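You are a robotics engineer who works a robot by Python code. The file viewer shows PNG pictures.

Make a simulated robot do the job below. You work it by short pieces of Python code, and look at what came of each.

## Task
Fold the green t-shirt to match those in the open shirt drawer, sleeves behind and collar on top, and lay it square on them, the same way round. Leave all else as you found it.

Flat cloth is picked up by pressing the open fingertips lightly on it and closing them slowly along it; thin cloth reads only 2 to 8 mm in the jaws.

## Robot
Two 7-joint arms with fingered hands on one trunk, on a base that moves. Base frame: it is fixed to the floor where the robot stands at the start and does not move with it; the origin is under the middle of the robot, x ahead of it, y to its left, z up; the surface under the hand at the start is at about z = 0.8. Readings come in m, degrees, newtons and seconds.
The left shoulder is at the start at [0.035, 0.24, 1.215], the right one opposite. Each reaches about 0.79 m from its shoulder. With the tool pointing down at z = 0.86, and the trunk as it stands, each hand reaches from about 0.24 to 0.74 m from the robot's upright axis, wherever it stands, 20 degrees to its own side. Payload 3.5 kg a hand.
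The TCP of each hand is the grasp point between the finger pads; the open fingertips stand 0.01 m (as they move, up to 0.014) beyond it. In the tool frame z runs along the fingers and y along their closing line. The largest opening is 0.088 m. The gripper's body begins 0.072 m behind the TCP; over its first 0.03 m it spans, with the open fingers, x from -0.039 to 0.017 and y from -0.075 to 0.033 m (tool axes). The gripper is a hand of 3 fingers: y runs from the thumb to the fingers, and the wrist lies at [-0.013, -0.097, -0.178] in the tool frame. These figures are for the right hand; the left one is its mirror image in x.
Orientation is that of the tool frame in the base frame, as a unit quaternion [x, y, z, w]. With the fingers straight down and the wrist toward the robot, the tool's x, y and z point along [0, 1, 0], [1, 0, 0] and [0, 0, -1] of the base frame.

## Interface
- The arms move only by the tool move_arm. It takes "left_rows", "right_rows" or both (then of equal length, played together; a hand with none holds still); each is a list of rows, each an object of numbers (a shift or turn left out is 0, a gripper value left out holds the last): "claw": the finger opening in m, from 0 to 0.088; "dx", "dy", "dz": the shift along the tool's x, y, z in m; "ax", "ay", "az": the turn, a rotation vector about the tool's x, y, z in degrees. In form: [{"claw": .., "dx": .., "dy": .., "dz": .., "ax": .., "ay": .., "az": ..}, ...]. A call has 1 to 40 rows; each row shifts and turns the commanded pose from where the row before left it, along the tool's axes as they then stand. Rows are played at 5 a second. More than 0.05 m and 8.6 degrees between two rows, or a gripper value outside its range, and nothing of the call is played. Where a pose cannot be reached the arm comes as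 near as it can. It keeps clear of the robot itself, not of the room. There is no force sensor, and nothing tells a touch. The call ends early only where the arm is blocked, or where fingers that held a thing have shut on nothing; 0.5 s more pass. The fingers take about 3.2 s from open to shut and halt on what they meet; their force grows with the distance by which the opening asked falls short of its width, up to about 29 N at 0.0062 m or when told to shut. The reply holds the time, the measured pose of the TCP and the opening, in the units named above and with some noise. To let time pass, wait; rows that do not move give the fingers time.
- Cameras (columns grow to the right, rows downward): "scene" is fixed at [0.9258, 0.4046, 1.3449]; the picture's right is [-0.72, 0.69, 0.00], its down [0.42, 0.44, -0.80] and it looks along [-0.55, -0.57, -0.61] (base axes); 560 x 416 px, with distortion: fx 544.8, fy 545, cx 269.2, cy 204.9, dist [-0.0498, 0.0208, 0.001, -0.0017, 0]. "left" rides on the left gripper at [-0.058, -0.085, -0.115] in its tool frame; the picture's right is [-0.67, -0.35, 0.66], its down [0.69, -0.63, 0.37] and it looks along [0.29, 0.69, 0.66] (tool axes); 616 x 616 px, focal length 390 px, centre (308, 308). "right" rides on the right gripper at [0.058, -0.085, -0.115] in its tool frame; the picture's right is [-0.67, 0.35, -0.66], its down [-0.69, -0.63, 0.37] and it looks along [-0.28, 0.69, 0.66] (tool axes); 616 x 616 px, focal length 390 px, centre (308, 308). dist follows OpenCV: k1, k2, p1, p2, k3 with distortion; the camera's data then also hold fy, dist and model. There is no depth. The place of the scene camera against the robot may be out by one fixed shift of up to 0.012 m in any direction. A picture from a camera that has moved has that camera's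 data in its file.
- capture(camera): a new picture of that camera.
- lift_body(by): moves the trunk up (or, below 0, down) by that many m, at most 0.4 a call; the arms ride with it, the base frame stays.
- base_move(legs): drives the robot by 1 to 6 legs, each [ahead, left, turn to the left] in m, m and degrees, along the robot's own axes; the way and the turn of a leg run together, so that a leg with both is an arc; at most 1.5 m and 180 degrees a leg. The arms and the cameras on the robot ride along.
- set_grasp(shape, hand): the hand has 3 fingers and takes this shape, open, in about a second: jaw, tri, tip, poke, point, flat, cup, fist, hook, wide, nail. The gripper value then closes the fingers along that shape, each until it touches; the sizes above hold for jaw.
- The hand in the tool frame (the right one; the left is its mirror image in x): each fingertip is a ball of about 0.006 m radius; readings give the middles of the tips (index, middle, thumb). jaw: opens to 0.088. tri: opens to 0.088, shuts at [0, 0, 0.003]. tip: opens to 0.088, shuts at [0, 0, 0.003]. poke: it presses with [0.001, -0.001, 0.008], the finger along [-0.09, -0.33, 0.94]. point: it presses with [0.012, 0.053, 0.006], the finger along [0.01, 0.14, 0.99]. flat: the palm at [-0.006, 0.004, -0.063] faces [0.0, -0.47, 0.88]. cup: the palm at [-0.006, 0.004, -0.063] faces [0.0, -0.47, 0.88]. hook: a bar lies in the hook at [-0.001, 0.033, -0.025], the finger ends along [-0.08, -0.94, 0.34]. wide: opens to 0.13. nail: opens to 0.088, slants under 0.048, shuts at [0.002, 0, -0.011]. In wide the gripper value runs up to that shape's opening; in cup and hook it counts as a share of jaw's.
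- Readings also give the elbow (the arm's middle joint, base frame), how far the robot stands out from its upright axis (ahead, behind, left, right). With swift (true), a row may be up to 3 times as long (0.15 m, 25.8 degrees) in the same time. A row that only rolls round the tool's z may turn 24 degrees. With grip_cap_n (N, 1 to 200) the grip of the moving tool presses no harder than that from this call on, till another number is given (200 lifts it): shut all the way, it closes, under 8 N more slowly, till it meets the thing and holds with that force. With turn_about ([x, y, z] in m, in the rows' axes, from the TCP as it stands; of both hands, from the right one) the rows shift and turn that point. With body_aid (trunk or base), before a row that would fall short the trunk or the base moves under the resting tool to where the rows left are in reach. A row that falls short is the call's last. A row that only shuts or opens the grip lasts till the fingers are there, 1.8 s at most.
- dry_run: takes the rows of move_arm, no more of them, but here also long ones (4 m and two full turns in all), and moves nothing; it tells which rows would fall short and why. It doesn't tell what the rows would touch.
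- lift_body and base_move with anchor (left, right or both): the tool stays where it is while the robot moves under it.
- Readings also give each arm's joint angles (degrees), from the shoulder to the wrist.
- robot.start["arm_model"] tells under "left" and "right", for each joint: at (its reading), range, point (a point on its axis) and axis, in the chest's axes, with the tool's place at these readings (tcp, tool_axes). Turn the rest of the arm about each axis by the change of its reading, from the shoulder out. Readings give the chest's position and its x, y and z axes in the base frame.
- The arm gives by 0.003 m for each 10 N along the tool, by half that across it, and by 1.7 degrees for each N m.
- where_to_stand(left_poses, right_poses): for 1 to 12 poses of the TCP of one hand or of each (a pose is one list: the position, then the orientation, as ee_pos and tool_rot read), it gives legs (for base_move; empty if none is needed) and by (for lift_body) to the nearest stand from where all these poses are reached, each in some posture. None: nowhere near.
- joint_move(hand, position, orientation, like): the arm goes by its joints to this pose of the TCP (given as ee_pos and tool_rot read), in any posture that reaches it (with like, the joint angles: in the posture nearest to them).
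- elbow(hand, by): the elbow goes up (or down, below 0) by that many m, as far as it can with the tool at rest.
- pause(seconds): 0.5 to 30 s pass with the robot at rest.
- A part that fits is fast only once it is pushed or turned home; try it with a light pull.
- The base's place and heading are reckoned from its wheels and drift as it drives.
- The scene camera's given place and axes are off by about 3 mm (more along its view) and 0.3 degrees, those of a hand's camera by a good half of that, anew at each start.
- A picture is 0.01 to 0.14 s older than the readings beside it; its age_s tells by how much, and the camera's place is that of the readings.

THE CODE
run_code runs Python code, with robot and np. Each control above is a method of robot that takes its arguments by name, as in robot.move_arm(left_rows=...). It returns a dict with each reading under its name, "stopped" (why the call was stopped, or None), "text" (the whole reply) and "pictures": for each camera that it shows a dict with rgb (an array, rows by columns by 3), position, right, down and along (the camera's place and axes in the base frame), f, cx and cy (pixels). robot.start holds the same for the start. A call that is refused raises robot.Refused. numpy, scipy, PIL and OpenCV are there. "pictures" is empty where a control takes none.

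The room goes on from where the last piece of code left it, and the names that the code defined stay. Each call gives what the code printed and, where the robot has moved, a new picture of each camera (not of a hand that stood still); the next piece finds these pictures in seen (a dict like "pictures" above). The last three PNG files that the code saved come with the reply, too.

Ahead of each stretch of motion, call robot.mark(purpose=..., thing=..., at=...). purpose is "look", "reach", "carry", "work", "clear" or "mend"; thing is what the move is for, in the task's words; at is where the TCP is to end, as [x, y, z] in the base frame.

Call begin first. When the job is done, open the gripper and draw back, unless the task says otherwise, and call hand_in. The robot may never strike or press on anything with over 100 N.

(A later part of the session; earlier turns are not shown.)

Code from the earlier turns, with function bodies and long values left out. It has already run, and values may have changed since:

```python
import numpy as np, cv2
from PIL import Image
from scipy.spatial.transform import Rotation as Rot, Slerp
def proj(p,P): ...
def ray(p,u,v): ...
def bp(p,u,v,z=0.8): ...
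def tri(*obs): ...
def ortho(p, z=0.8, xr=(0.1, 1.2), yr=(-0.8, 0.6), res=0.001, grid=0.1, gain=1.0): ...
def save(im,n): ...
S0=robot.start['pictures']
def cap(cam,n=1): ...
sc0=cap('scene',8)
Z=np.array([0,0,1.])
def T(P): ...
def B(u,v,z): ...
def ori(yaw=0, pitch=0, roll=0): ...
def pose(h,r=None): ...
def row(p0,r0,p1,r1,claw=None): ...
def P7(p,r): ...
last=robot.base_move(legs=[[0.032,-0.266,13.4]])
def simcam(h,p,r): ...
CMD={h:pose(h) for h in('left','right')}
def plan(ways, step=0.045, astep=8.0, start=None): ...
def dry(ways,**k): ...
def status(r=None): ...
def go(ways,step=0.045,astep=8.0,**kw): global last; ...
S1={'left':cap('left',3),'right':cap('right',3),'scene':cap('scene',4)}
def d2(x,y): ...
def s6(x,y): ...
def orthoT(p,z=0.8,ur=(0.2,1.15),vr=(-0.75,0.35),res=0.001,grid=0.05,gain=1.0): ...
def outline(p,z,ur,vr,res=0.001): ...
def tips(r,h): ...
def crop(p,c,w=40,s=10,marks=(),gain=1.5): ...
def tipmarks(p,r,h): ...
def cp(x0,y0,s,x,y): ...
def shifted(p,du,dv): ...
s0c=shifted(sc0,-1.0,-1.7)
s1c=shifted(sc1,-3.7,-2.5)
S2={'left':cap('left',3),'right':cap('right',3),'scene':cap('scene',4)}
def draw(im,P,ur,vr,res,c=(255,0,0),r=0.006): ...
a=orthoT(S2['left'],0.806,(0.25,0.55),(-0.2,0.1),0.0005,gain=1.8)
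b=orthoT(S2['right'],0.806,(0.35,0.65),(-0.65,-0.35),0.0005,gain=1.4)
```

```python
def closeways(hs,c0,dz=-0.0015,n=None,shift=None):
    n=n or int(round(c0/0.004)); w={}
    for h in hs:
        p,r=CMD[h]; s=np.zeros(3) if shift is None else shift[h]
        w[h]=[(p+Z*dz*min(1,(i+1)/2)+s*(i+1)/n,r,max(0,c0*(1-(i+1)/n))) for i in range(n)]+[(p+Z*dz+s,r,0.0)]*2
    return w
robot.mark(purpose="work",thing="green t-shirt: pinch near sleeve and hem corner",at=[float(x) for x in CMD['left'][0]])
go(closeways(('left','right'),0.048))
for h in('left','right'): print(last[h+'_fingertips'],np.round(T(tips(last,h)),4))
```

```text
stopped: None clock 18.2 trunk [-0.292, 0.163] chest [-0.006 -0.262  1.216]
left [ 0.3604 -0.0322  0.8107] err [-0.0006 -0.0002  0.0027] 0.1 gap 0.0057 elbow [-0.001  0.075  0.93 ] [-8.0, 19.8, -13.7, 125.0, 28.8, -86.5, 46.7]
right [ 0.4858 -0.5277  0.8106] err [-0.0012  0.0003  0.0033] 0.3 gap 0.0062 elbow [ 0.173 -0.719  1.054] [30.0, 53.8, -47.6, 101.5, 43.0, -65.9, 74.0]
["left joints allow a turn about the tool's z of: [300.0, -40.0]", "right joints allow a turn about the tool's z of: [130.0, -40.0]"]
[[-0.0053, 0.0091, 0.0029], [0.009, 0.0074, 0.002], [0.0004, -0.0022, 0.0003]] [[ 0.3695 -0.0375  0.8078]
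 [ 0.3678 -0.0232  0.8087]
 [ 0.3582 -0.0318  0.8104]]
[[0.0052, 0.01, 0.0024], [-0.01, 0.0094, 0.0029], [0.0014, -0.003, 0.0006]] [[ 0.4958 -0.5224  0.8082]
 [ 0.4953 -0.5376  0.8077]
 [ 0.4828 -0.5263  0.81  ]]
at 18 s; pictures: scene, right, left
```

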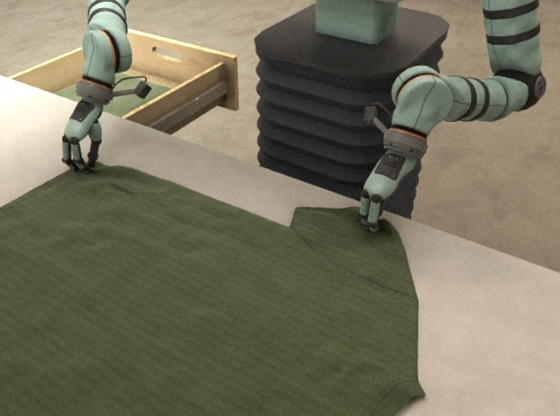

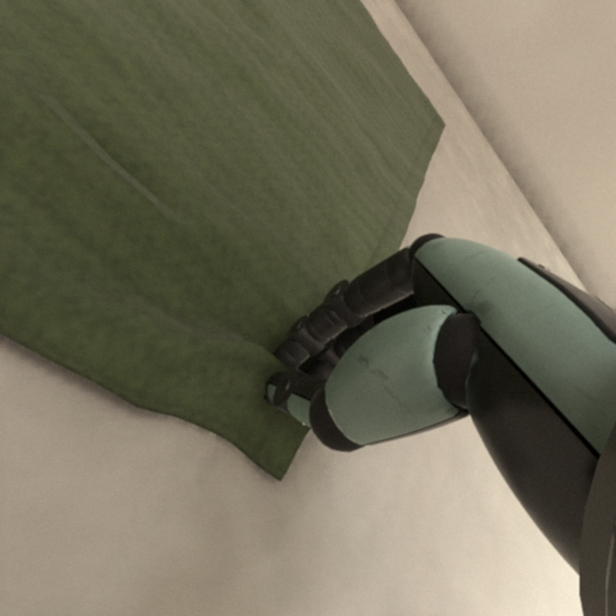

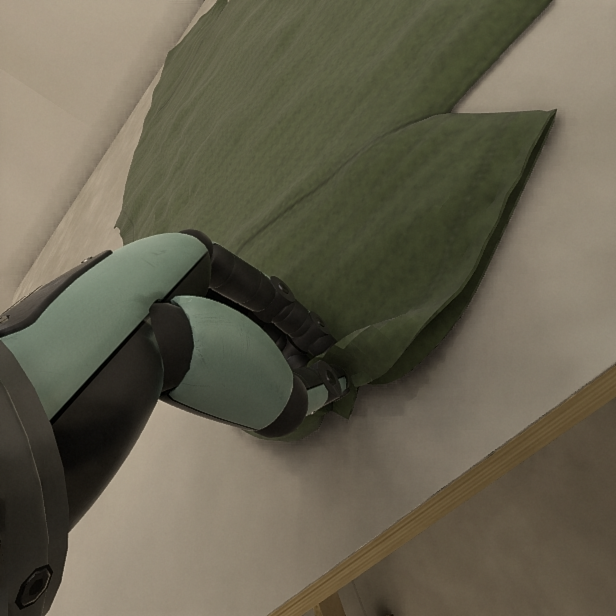

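```python
robot.mark(purpose="work",thing="green t-shirt: draw it nearer so the far sleeve is in reach",at=[float(x) for x in B(0.14,-0.032,0.835)])
go({'left':[(B(0.355,-0.032,0.822),ori()),(B(0.335,-0.032,0.838),ori())],'right':[(B(0.481,-0.528,0.822),ori()),(B(0.461,-0.528,0.838),ori())]},step=0.01)
```

```text
stopped: None clock 19.7 trunk [-0.292, 0.163] chest [-0.005 -0.261  1.216]
left [ 0.3347 -0.0322  0.8396] err [-0.0003 -0.0002  0.0016] 0.2 gap 0.005 elbow [-0.021  0.073  0.932] [-11.5, 19.2, -12.5, 133.6, 31.6, -93.7, 48.3]
right [ 0.4602 -0.528   0.8396] err [-0.0008 -0.      0.0016] 0.2 gap 0.006 elbow [ 0.158 -0.736  1.067] [27.6, 58.5, -45.4, 111.3, 45.7, -71.7, 78.3]
["left joints allow a turn about the tool's z of: [310.0, -40.0]", "right joints allow a turn about the tool's z of: [120.0, -40.0]"]
at 20 s; pictures: scene, right, left
```

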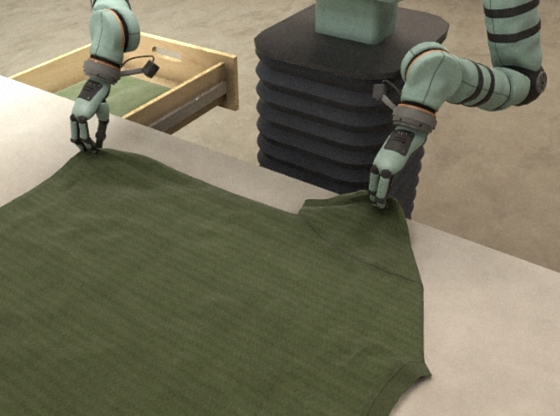

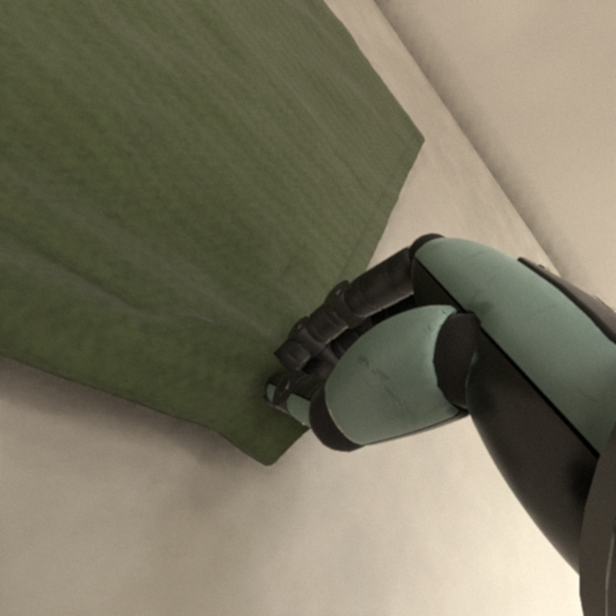

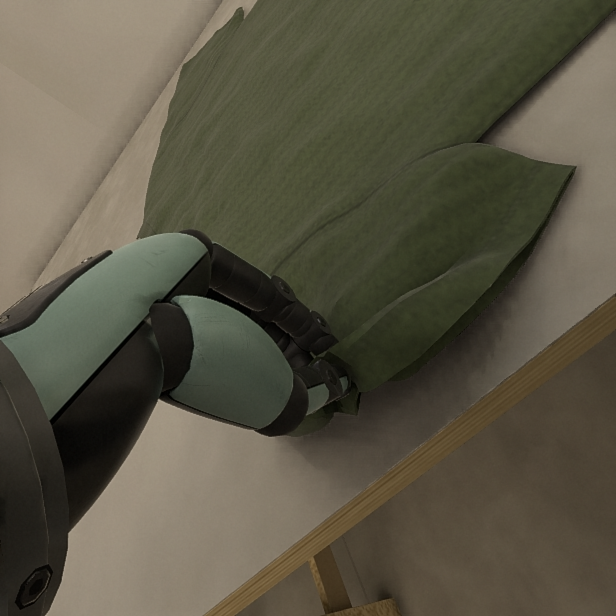

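```python
def sync():
    for h in('left','right'): CMD[h]=pose(h)
last=robot.base_move(legs=[[-0.165,0,0]])
sync(); status()
x,y,hd=last['robot x, y, heading']; print(T(np.array([x,y,0])),hd)
sc=shifted(cap('scene',4),-3.7,-2.5)
save(orthoT(sc,0.806,(0.05,1.0),(-0.7,0.3),gain=1.3),'o.png')
```

```text
stopped: None clock 22.5 trunk [-0.292, 0.163] chest [-0.168 -0.26   1.216]
left [ 0.1724 -0.0305  0.8392] err [0. 0. 0.] 0.0 gap 0.0004 elbow [-0.183  0.074  0.933] [-11.5, 19.3, -12.5, 133.5, 31.6, -93.6, 48.2]
right [ 0.2981 -0.5266  0.8392] err [0. 0. 0.] 0.0 gap 0.006 elbow [-0.004 -0.735  1.067] [27.7, 58.4, -45.4, 111.1, 45.7, -71.6, 78.2]
[-0.16049064 -0.26197253  0.        ] 12.9
at 23 s; pictures: scene, right, left, o.png
```

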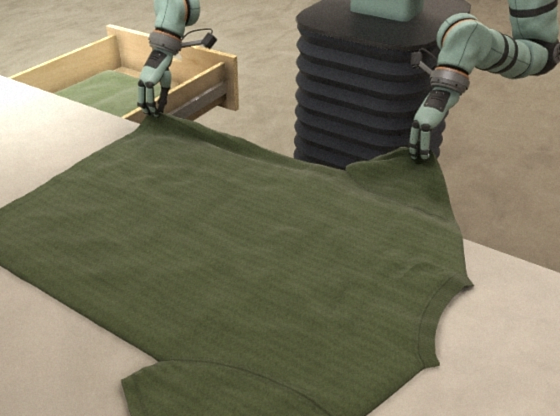

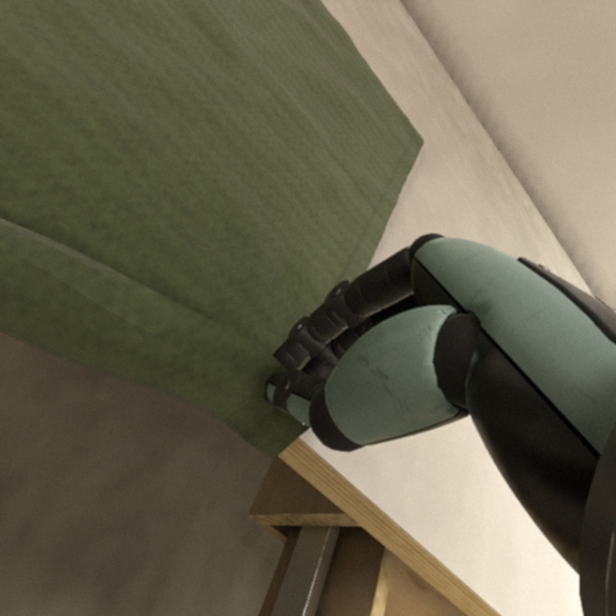

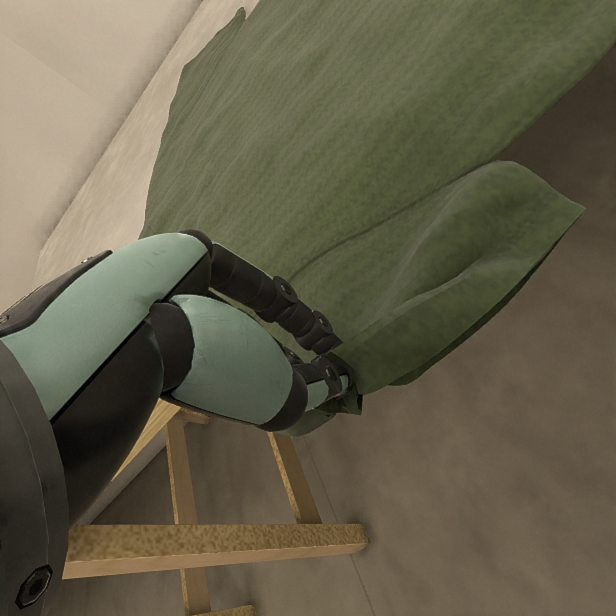

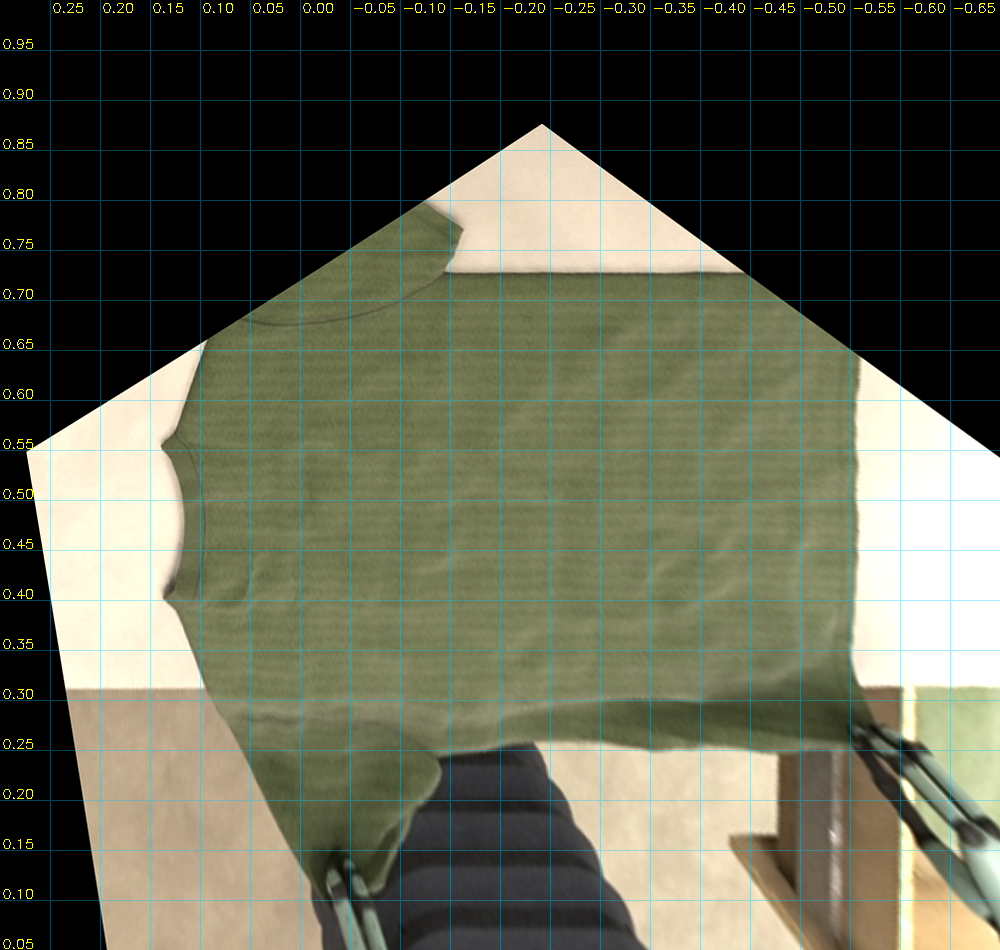

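```python
def short(t): return ' | '.join(l[:170] for l in t.split('\n') if 'fingertips' not in l)
def dl(h,seq):
    rows=[];pp,rp=CMD[h]
    for q,r in seq: rows.append(row(pp,rp,q,r)); pp,rp=q,r
    return short(robot.dry_run(**{h+'_rows':rows})['text'])
for pit in(-20,-30,-40,-50):
    print('R',pit,dl('right',[(B(0.34,-0.528,0.865),ori(0,pit/2)),(B(0.382,-0.528,0.835),ori(0,pit))]))
for pit in(0,-10,-20):
    print('L',pit,dl('left',[(B(0.25,-0.03,0.93),ori()),(B(0.35,-0.03,0.965),ori()),(B(0.45,-0.03,0.92),ori(0,pit/2)),(B(0.51,-0.03,0.835),ori(0,pit))]))
for s in(0.2,0.27):
  for pit in(-45,-60):
    print('R',s,pit,dl('right',[(B(0.34,-0.528,0.865),ori(0,-25)),(B(0.375-s,-0.528,0.85),ori(0,-30)),(B(0.382-s,-0.528,0.838),ori(0,pit))]))
    print('L',s,pit,dl('left',[(B(0.25,-0.03,0.93),ori()),(B(0.35,-0.03,0.965),ori()),(B(0.47,-0.03,0.91),ori(0,-5)),(B(0.47-s,-0.03,0.91),ori(0,-5)),(B(0.51-s,-0.03,0.838),ori(0,pit))]))
L=cap('left',2);Rr=cap('right',2)
save(np.hstack([crop(L,(335,380),70,5,gain=2.2),crop(Rr,(290,400),70,5,gain=2.2)]),'g.png')
```

```text
R -20 every row is in reach
R -30 every row is in reach
R -40 every row is in reach
R -50 right hand would fall short: row 2 (row 2: the arm is stretched; short by 0.005 m and 2.0 degrees; the last pose is in reach with the trunk moved by -0.1 m; with body_aid
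L 0 every row is in reach
L -10 every row is in reach
L -20 left hand would fall short: row 4 (row 4: the arm is stretched; short by 0.024 m and 2.0 degrees; the last pose is in reach with the trunk moved by -0.15 m; with body_aid
R 0.2 -45 every row is in reach
L 0.2 -45 every row is in reach
R 0.2 -60 every row is in reach
L 0.2 -60 every row is in reach
R 0.27 -45 every row is in reach
L 0.27 -45 every row is in reach
R 0.27 -60 every row is in reach
L 0.27 -60 every row is in reach
at 23 s; pictures: scene, g.png
```

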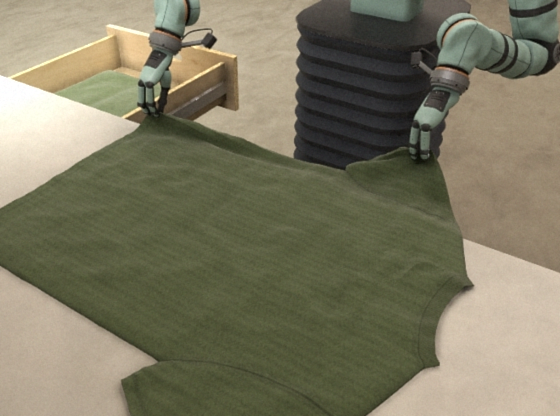

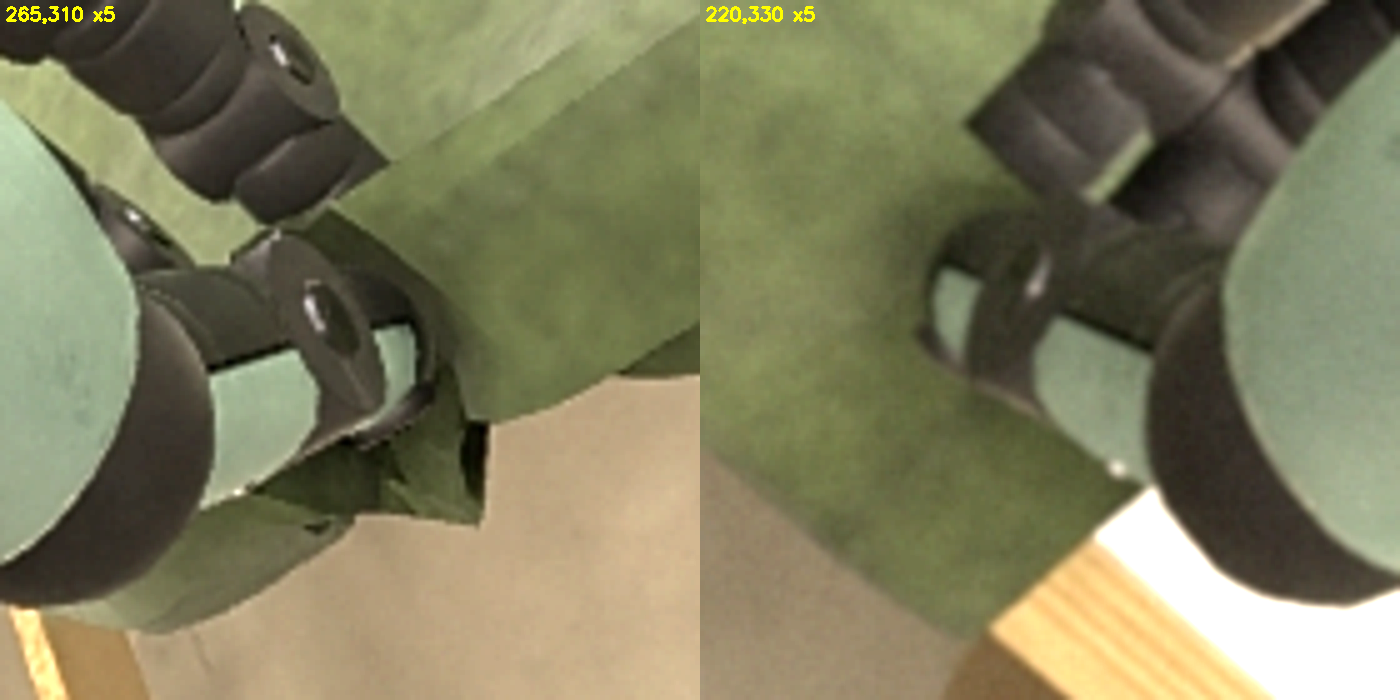

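```python
robot.mark(purpose="work",thing="green t-shirt: fold the near side and sleeve over the back",at=[float(x) for x in B(0.502,-0.03,0.838)])
Lw=[(0.20,0.885),(0.245,0.93),(0.30,0.955),(0.355,0.962),(0.41,0.95),(0.457,0.915),(0.488,0.873),(0.502,0.838)]
Rw=[(0.305,0.848),(0.316,0.857),(0.33,0.864),(0.345,0.868),(0.358,0.867),(0.369,0.861),(0.376,0.851),(0.380,0.839)]
W={'left':[(B(u,-0.030,z),ori(0,-10*max(0,i-3)/4)) for i,(u,z) in enumerate(Lw)],'right':[(B(u,-0.529,z),ori(0,-40*(i+1)/8)) for i,(u,z) in enumerate(Rw)]}
go(W,step=0.022)
def look(n=4,ur=(0.2,0.95),vr=(-0.7,0.25),z=0.81,name='o.png',res=0.0007):
    global sc
    sc=shifted(cap('scene',n),-3.7,-2.5); save(orthoT(sc,z,ur,vr,res,gain=1.4),name)
look()
```

```text
stopped: None clock 29.1 trunk [-0.292, 0.163] chest [-0.164 -0.26   1.217]
left [ 0.5017 -0.0294  0.8382] err [-0.0003  0.0006  0.0002] 0.2 gap 0.0003 elbow [0.149 0.008 1.069] [57.3, 16.3, -8.8, 37.2, 39.5, -71.8, 28.3]
right [ 0.3814 -0.5291  0.8384] err [ 0.0014 -0.0001 -0.0006] 0.3 gap 0.0056 elbow [ 0.144 -0.603  1.102] [60.5, 34.6, -51.1, 46.3, 96.5, -99.3, 48.4]
["left joints allow a turn about the tool's z of: [20.0, -30.0]", "right joints allow a turn about the tool's z of: [50.0, -30.0]"]
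at 29 s; pictures: scene, right, left, o.png
```

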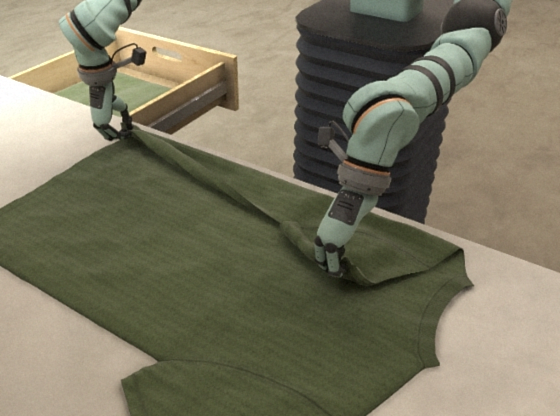

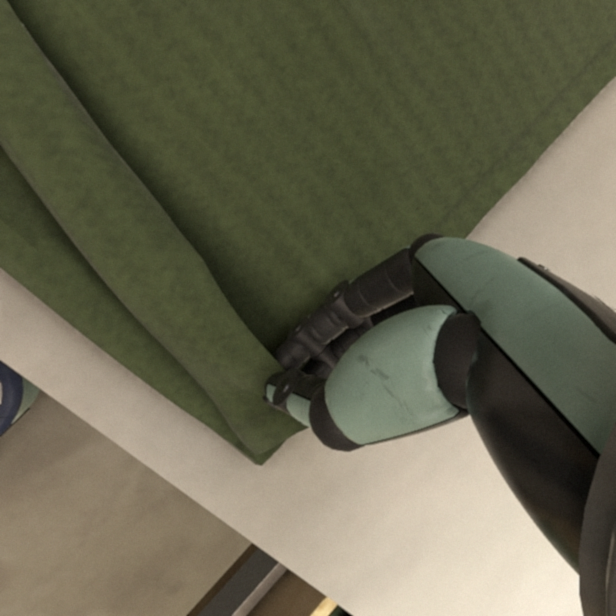

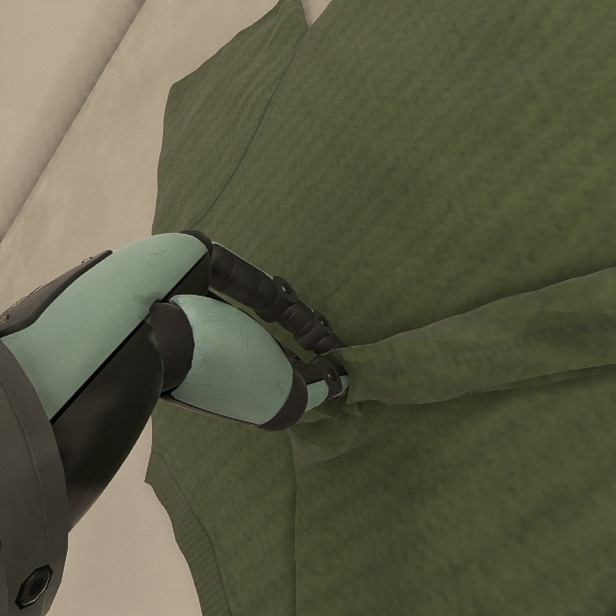

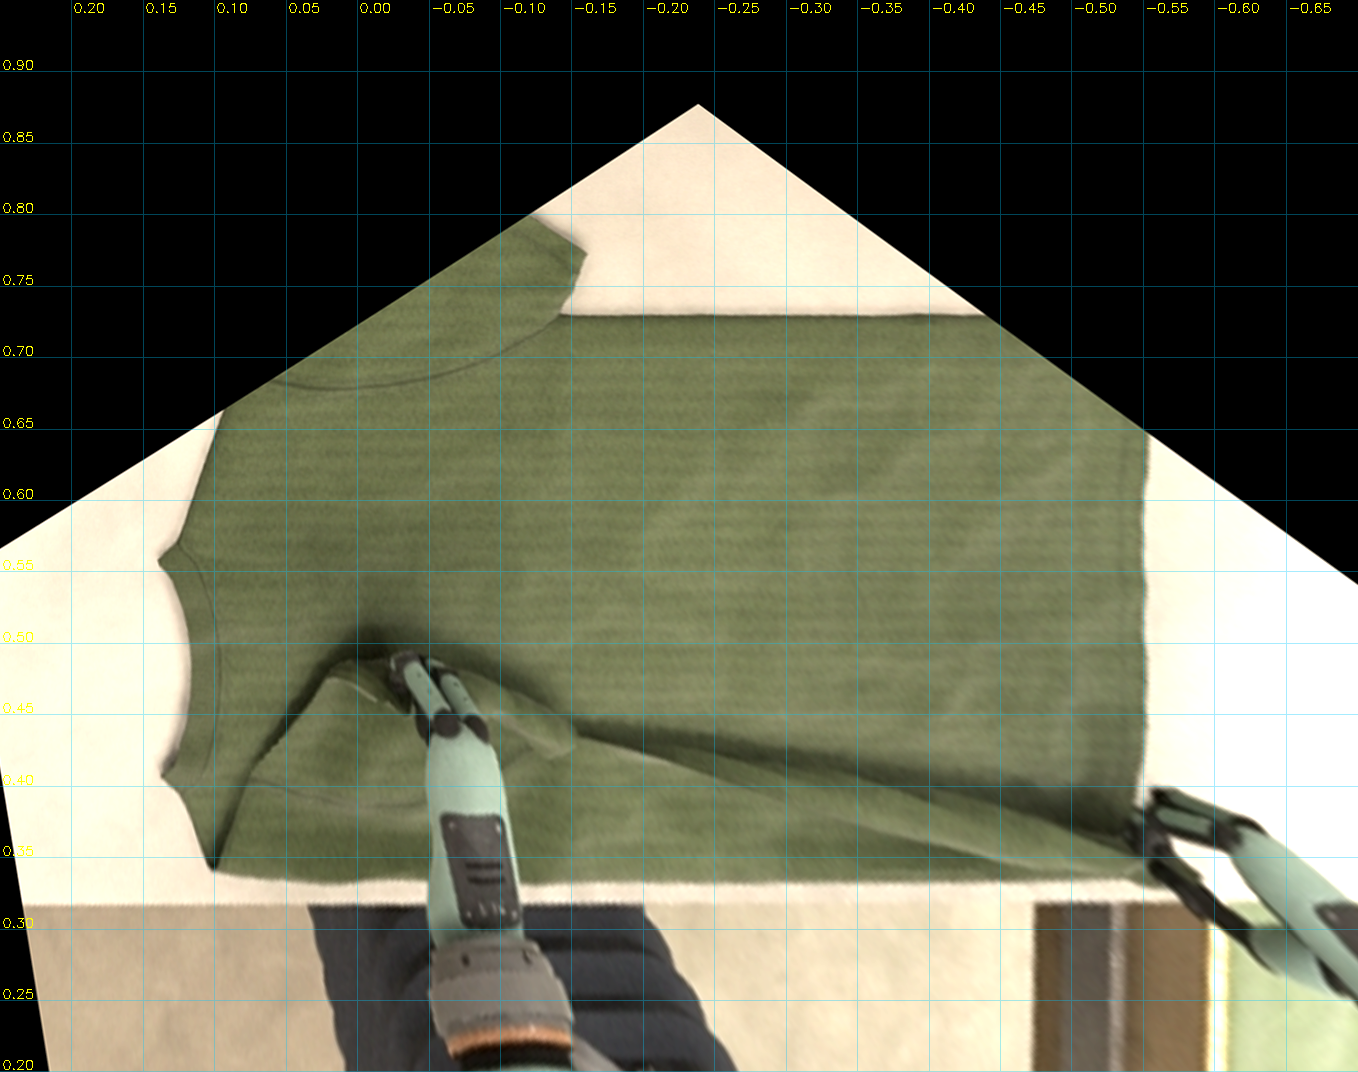

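```python
S3={'left':cap('left',3),'right':cap('right',3),'scene':cap('scene',4)}
for z in(0.808,0.815):
    print(z,'fold edge R',[np.round(T(bp(S3['right'],x,y,z)),3) for x,y in[(0,267),(100,345),(200,425)]],'scene',[np.round(T(bp(sc,x,y,z)),3) for x,y in[(200,155),(300,190),(430,234)]])
print('table edge R',[np.round(T(bp(S3['right'],x,y,0.8)),3) for x,y in[(0,357),(355,615)]])
print('wheel',[np.round(T(bp(S3['right'],x,y,z)),3) for x,y,z in[(25,385,0.1),(37,390,0.05),(5,430,0.05)]])
a=Image.fromarray(np.clip(S2['scene']['rgb'][0:200,230:470]*1.8,0,255).astype(np.uint8)).resize((960,800),Image.BICUBIC)
b=Image.fromarray(np.clip(sc0['rgb'][0:200,320:560]*1.8,0,255).astype(np.uint8)).resize((960,800),Image.BICUBIC)
save(np.hstack([a,b]),'pl.png')
```

```text
0.808 fold edge R [array([ 0.338, -0.425,  0.808]), array([ 0.339, -0.47 ,  0.808]), array([ 0.339, -0.525,  0.808])] scene [array([ 0.345, -0.381,  0.808]), array([ 0.341, -0.172,  0.808]), array([0.333, 0.051, 0.808])]
0.815 fold edge R [array([ 0.341, -0.427,  0.815]), array([ 0.341, -0.47 ,  0.815]), array([ 0.341, -0.522,  0.815])] scene [array([ 0.353, -0.374,  0.815]), array([ 0.349, -0.168,  0.815]), array([0.341, 0.052, 0.815])]
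table edge R [array([ 0.309, -0.447,  0.8  ]), array([ 0.309, -0.672,  0.8  ])]
wheel [array([-0.025, -0.423,  0.1  ]), array([-0.042, -0.444,  0.05 ]), array([-0.146, -0.458,  0.05 ])]
at 29 s; pictures: pl.png
```

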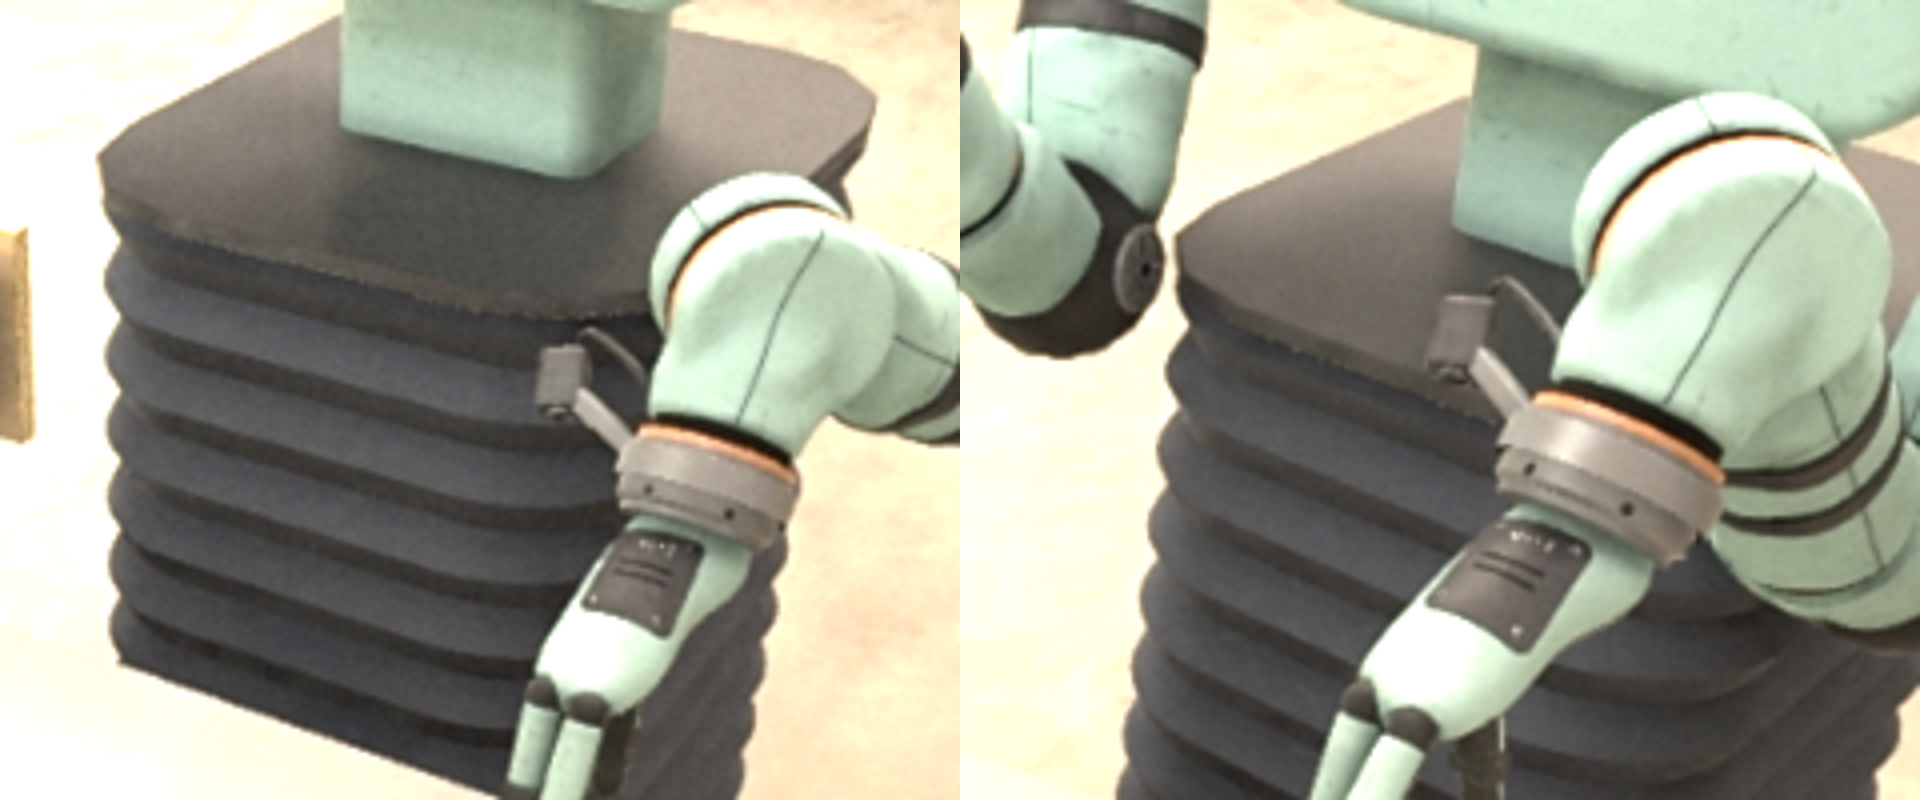

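```python
def inrobot(p,x,y,h):
    r=Rot.from_euler('z',-h,degrees=True); q=dict(p)
    q['position']=r.apply(np.array(p['position'])-[x,y,0])
    for k in('right','down','along'): q[k]=r.apply(p[k])
    return q
A=inrobot(s1c,0.0652,-0.2533,13.0); Bq=inrobot(s0c,-0.0011,-0.0024,0.1)
for a,b in[((254.5,40),(373.7,59.5)),((315.5,31.2),(443.2,57.5))]:
    print(tri((A,*a),(Bq,*b)))
for z in(0.86,0.88,0.9):
    print(z,[np.round(bp(A,230+x/4,y/4,z),3) for x,y in[(130,218),(300,270),(500,316),(878,100),(830,62)]])
```

```text
(array([ 0.14905859, -0.12629139,  0.96330452]), [0.0023697322665077176, 0.002369732266507683])
(array([ 0.10615577, -0.01711925,  0.98866706]), [0.0013418441210939127, 0.0013418441210940222])
0.86 [array([-0.013, -0.212,  0.86 ]), array([-0.002, -0.094,  0.86 ]), array([-0.009,  0.024,  0.86 ]), array([-0.454,  0.085,  0.86 ]), array([-0.51 ,  0.034,  0.86 ])]
0.88 [array([ 0.028, -0.185,  0.88 ]), array([ 0.038, -0.072,  0.88 ]), array([0.032, 0.041, 0.88 ]), array([-0.394,  0.1  ,  0.88 ]), array([-0.448,  0.051,  0.88 ])]
0.9 [array([ 0.07 , -0.158,  0.9  ]), array([ 0.079, -0.049,  0.9  ]), array([0.073, 0.059, 0.9  ]), array([-0.335,  0.115,  0.9  ]), array([-0.386,  0.068,  0.9  ])]
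at 29 s; pictures: none, as the robot has not moved
```

```python
robot.mark(purpose="work",thing="green t-shirt: step up to the table and finish the near fold",at=[float(x) for x in B(0.525,-0.03,0.84)])
last=robot.base_move(legs=[[0.25,0,0]],anchor='both')
status(); print(last['text'][-300:])
x,y,hd=last['robot x, y, heading']; print(T(np.array([x,y,0])),hd)
sync()
look()
```

```text
stopped: None clock 34.6 trunk [-0.292, 0.163] chest [ 0.077 -0.263  1.216]
left [ 0.4951 -0.0325  0.8391] err [-0.0069 -0.0025  0.0011] 0.2 gap 0.0003 elbow [0.171 0.048 0.925] [8.1, 14.7, -6.2, 116.5, 46.0, -111.5, 50.7]
right [ 0.3737 -0.5315  0.8391] err [-0.0063 -0.0025  0.0001] 0.2 gap 0.0056 elbow [ 0.24  -0.761  1.112] [32.2, 67.7, -54.3, 120.7, 91.9, -95.9, 85.5]
5]
right_elbow: [0.411, -0.684, 1.112]
trunk travel left (down, up): [-0.292, 0.163]
robot x, y, heading: [0.1392, -0.2333, 12.9]
stands out: [0.46, 0.26, 0.37, 0.57]
chest position: [0.1368, -0.2379, 1.2165]
chest axes: [[0.9721, 0.2229, -0.073], [-0.2235, 0.9747, 0.0005], [0.0713, 0.0158, 0.9973]]
[ 0.08089109 -0.2593495   0.        ] 12.9
at 35 s; pictures: scene, right, left, o.png
```

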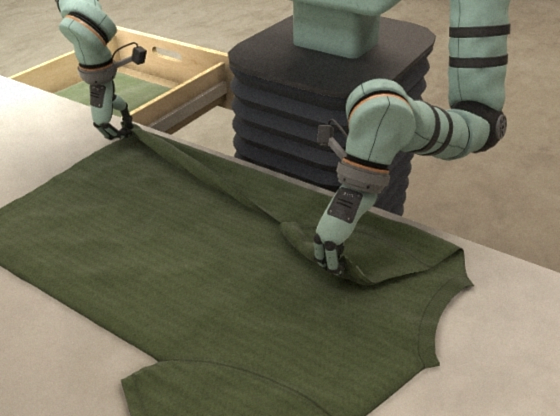

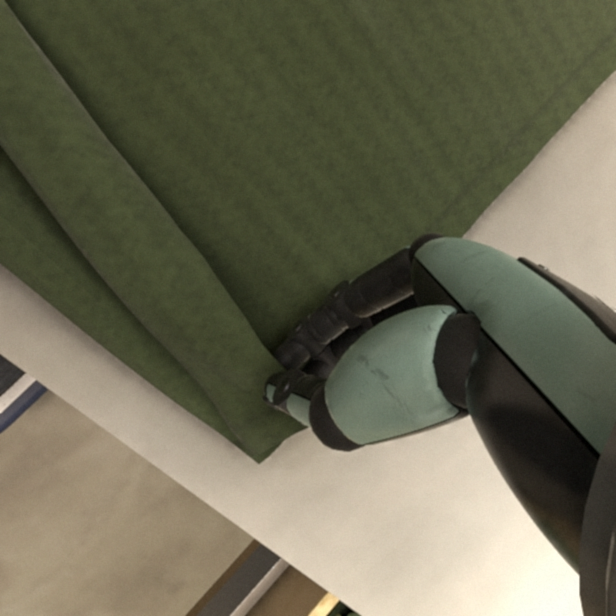

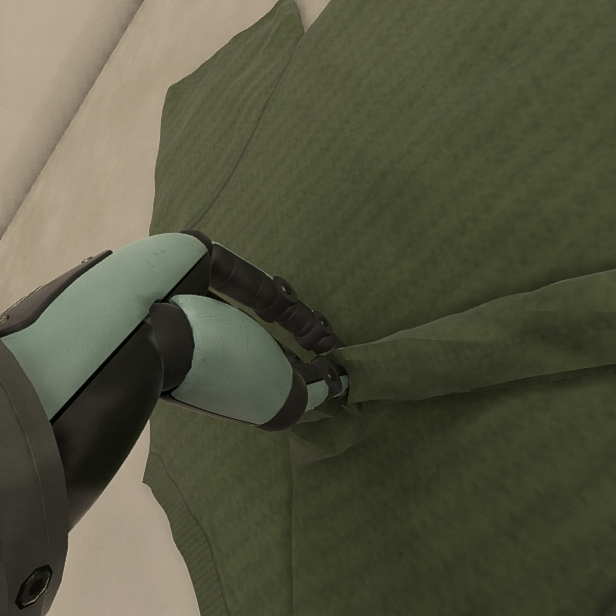

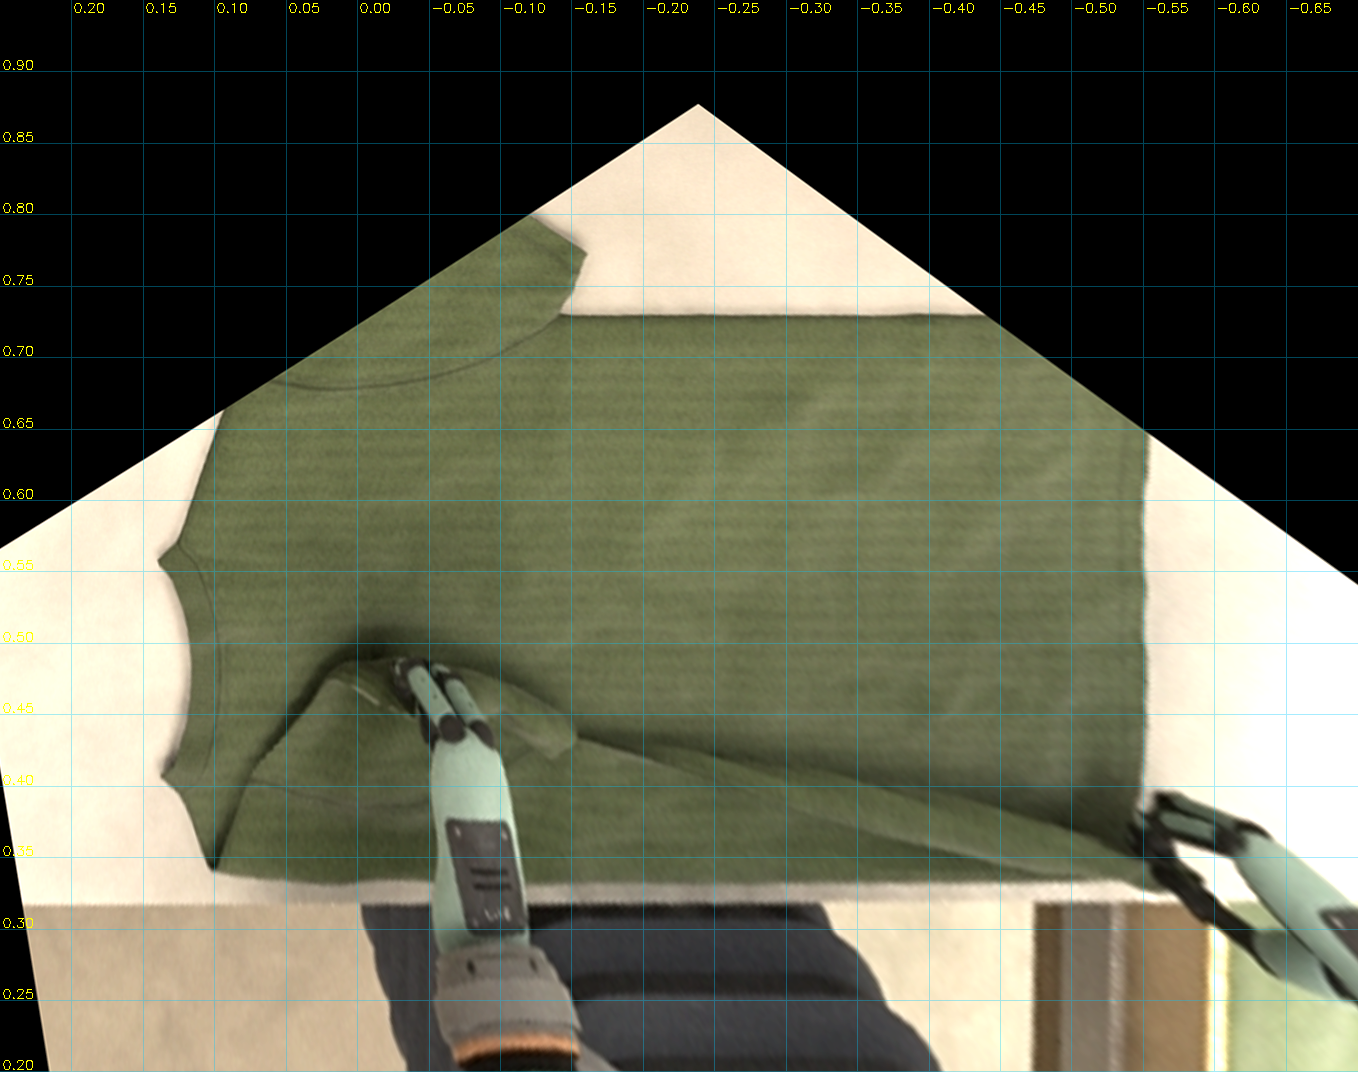

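```python
W={'left':[(B(0.523,-0.031,0.844),ori(0,-60))],'right':[(B(0.393,-0.530,0.847),ori(0,-75))]}
dry(W,astep=6)
rows,_,_=plan(W,astep=6)
if 'every row' in robot.dry_run(**{h+'_rows':v for h,v in rows.items()})['text']:
    go(W,astep=6); look()
```

```text
{'left': 9, 'right': 9}
every row is in reach
stopped: None clock 37.0 trunk [-0.292, 0.163] chest [ 0.08  -0.263  1.217]
left [ 0.5241 -0.0302  0.8436] err [ 0.0011  0.0008 -0.0004] 0.3 gap 0.0002 elbow [0.349 0.059 1.028] [44.8, 25.0, -22.5, 61.5, 108.6, -152.5, 84.9]
right [ 0.3939 -0.5295  0.8465] err [ 0.0009  0.0005 -0.0005] 0.4 gap 0.0054 elbow [ 0.325 -0.698  1.103] [50.4, 53.2, -68.7, 85.2, 134.9, -120.8, 80.6]
["left joints allow a turn about the tool's z of: [60.0, -70.0]", "right joints allow a turn about the tool's z of: [70.0, -60.0]"]
at 38 s; pictures: scene, right, left, o.png
```

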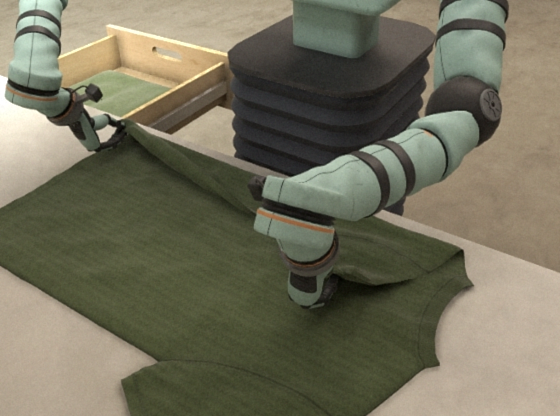

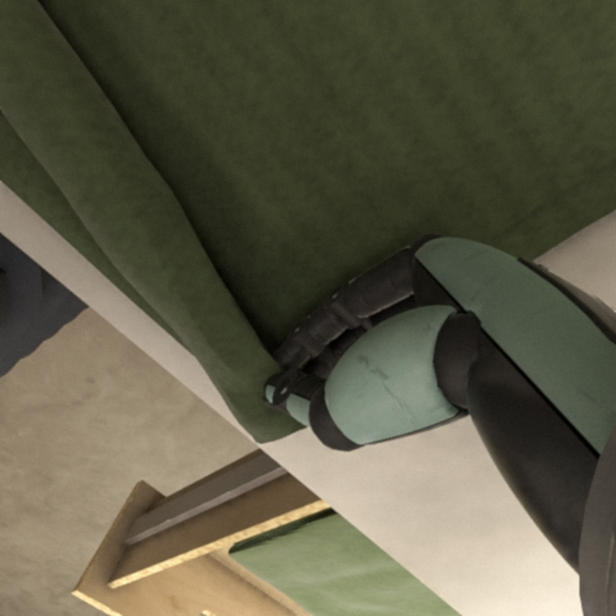

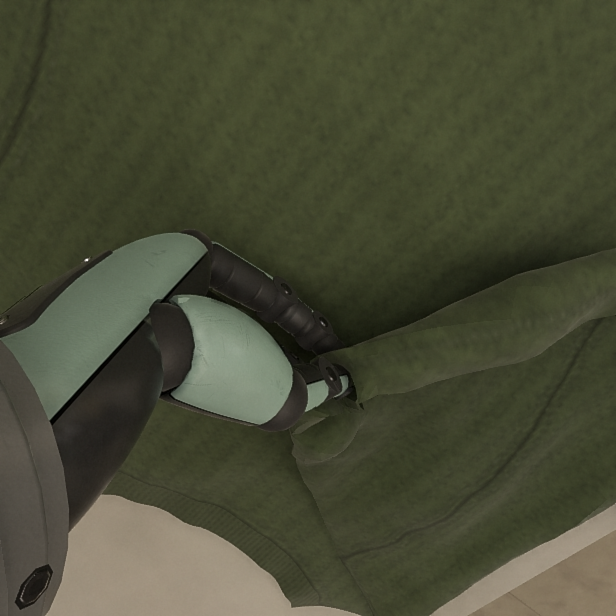

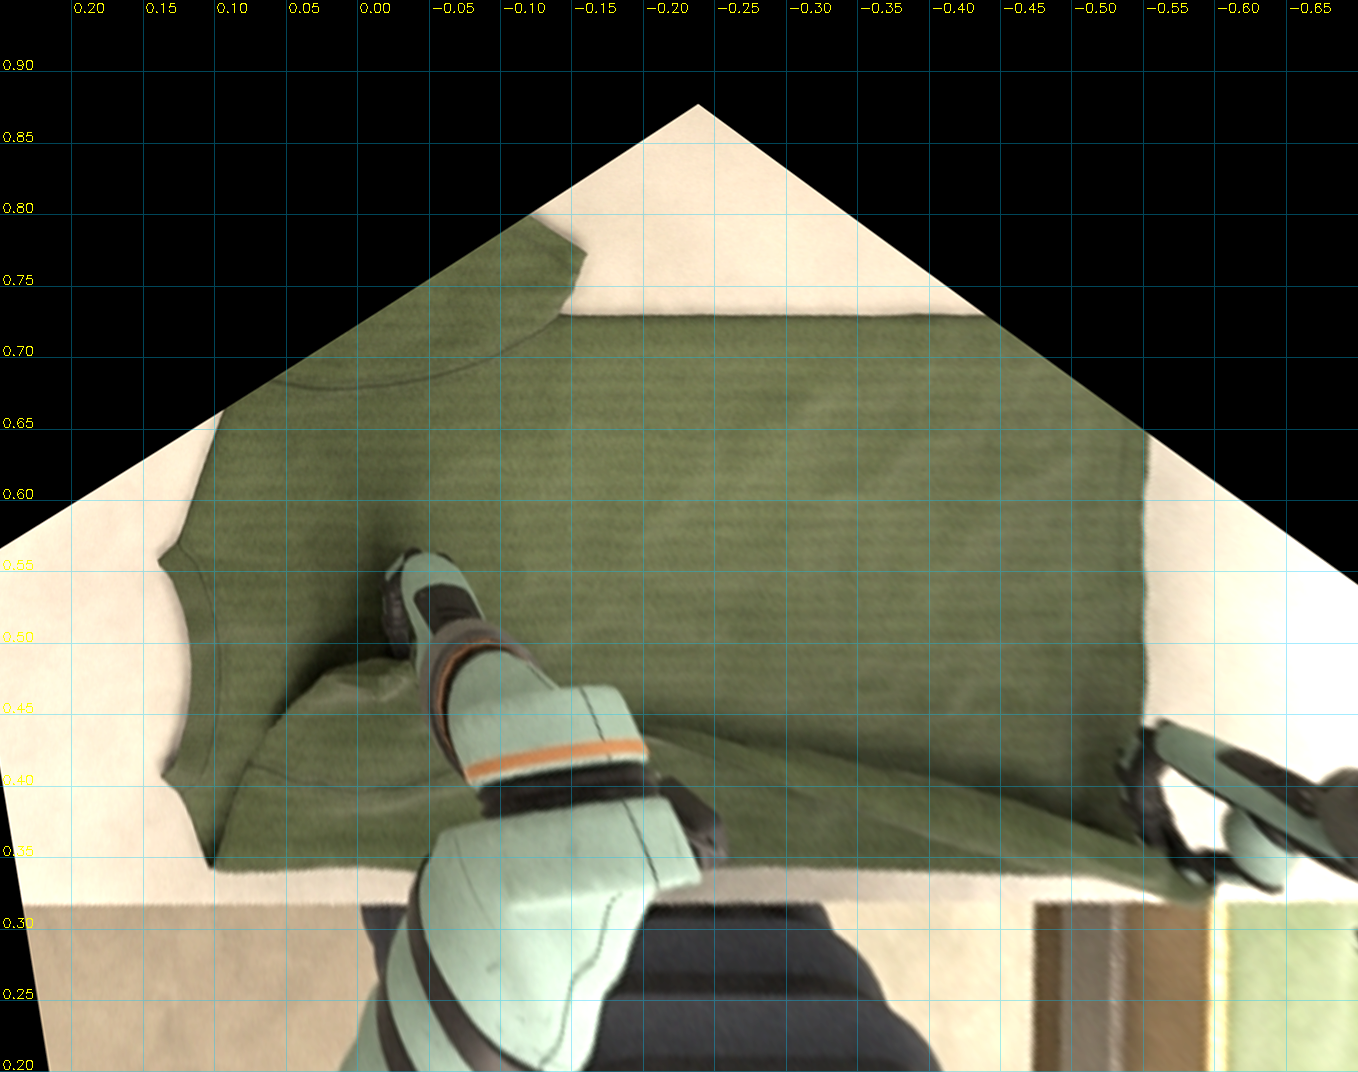

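```python
robot.mark(purpose="clear",thing="green t-shirt: near sleeve",at=[float(x) for x in B(0.62,-0.03,0.90)])
go({'left':[(B(0.523,-0.031,0.845),ori(0,-60),0.012),(B(0.525,-0.031,0.847),ori(0,-60),0.02),(B(0.53,-0.031,0.849),ori(0,-58),0.026),(B(0.545,-0.031,0.851),ori(0,-54),0.03),(B(0.575,-0.031,0.86),ori(0,-42),0.033),(B(0.62,-0.031,0.90),ori(0,-15),0.036)]},step=0.02)
look()
```

```text
stopped: None clock 41.2 trunk [-0.292, 0.163] chest [ 0.079 -0.263  1.216]
left [ 0.6214 -0.0305  0.8994] err [ 0.0014  0.0005 -0.0006] 0.3 gap 0.0343 elbow [0.323 0.109 1.026] [39.2, 33.9, -21.5, 90.0, 68.9, -109.1, 64.7]
right [ 0.3932 -0.5295  0.8469] err [ 0.0002  0.0005 -0.0001] 0.4 gap 0.0054 elbow [ 0.325 -0.699  1.103] [50.5, 53.5, -68.7, 85.6, 135.0, -120.8, 80.9]
["left joints allow a turn about the tool's z of: [100.0, -110.0]"]
at 41 s; pictures: scene, left, o.png
```

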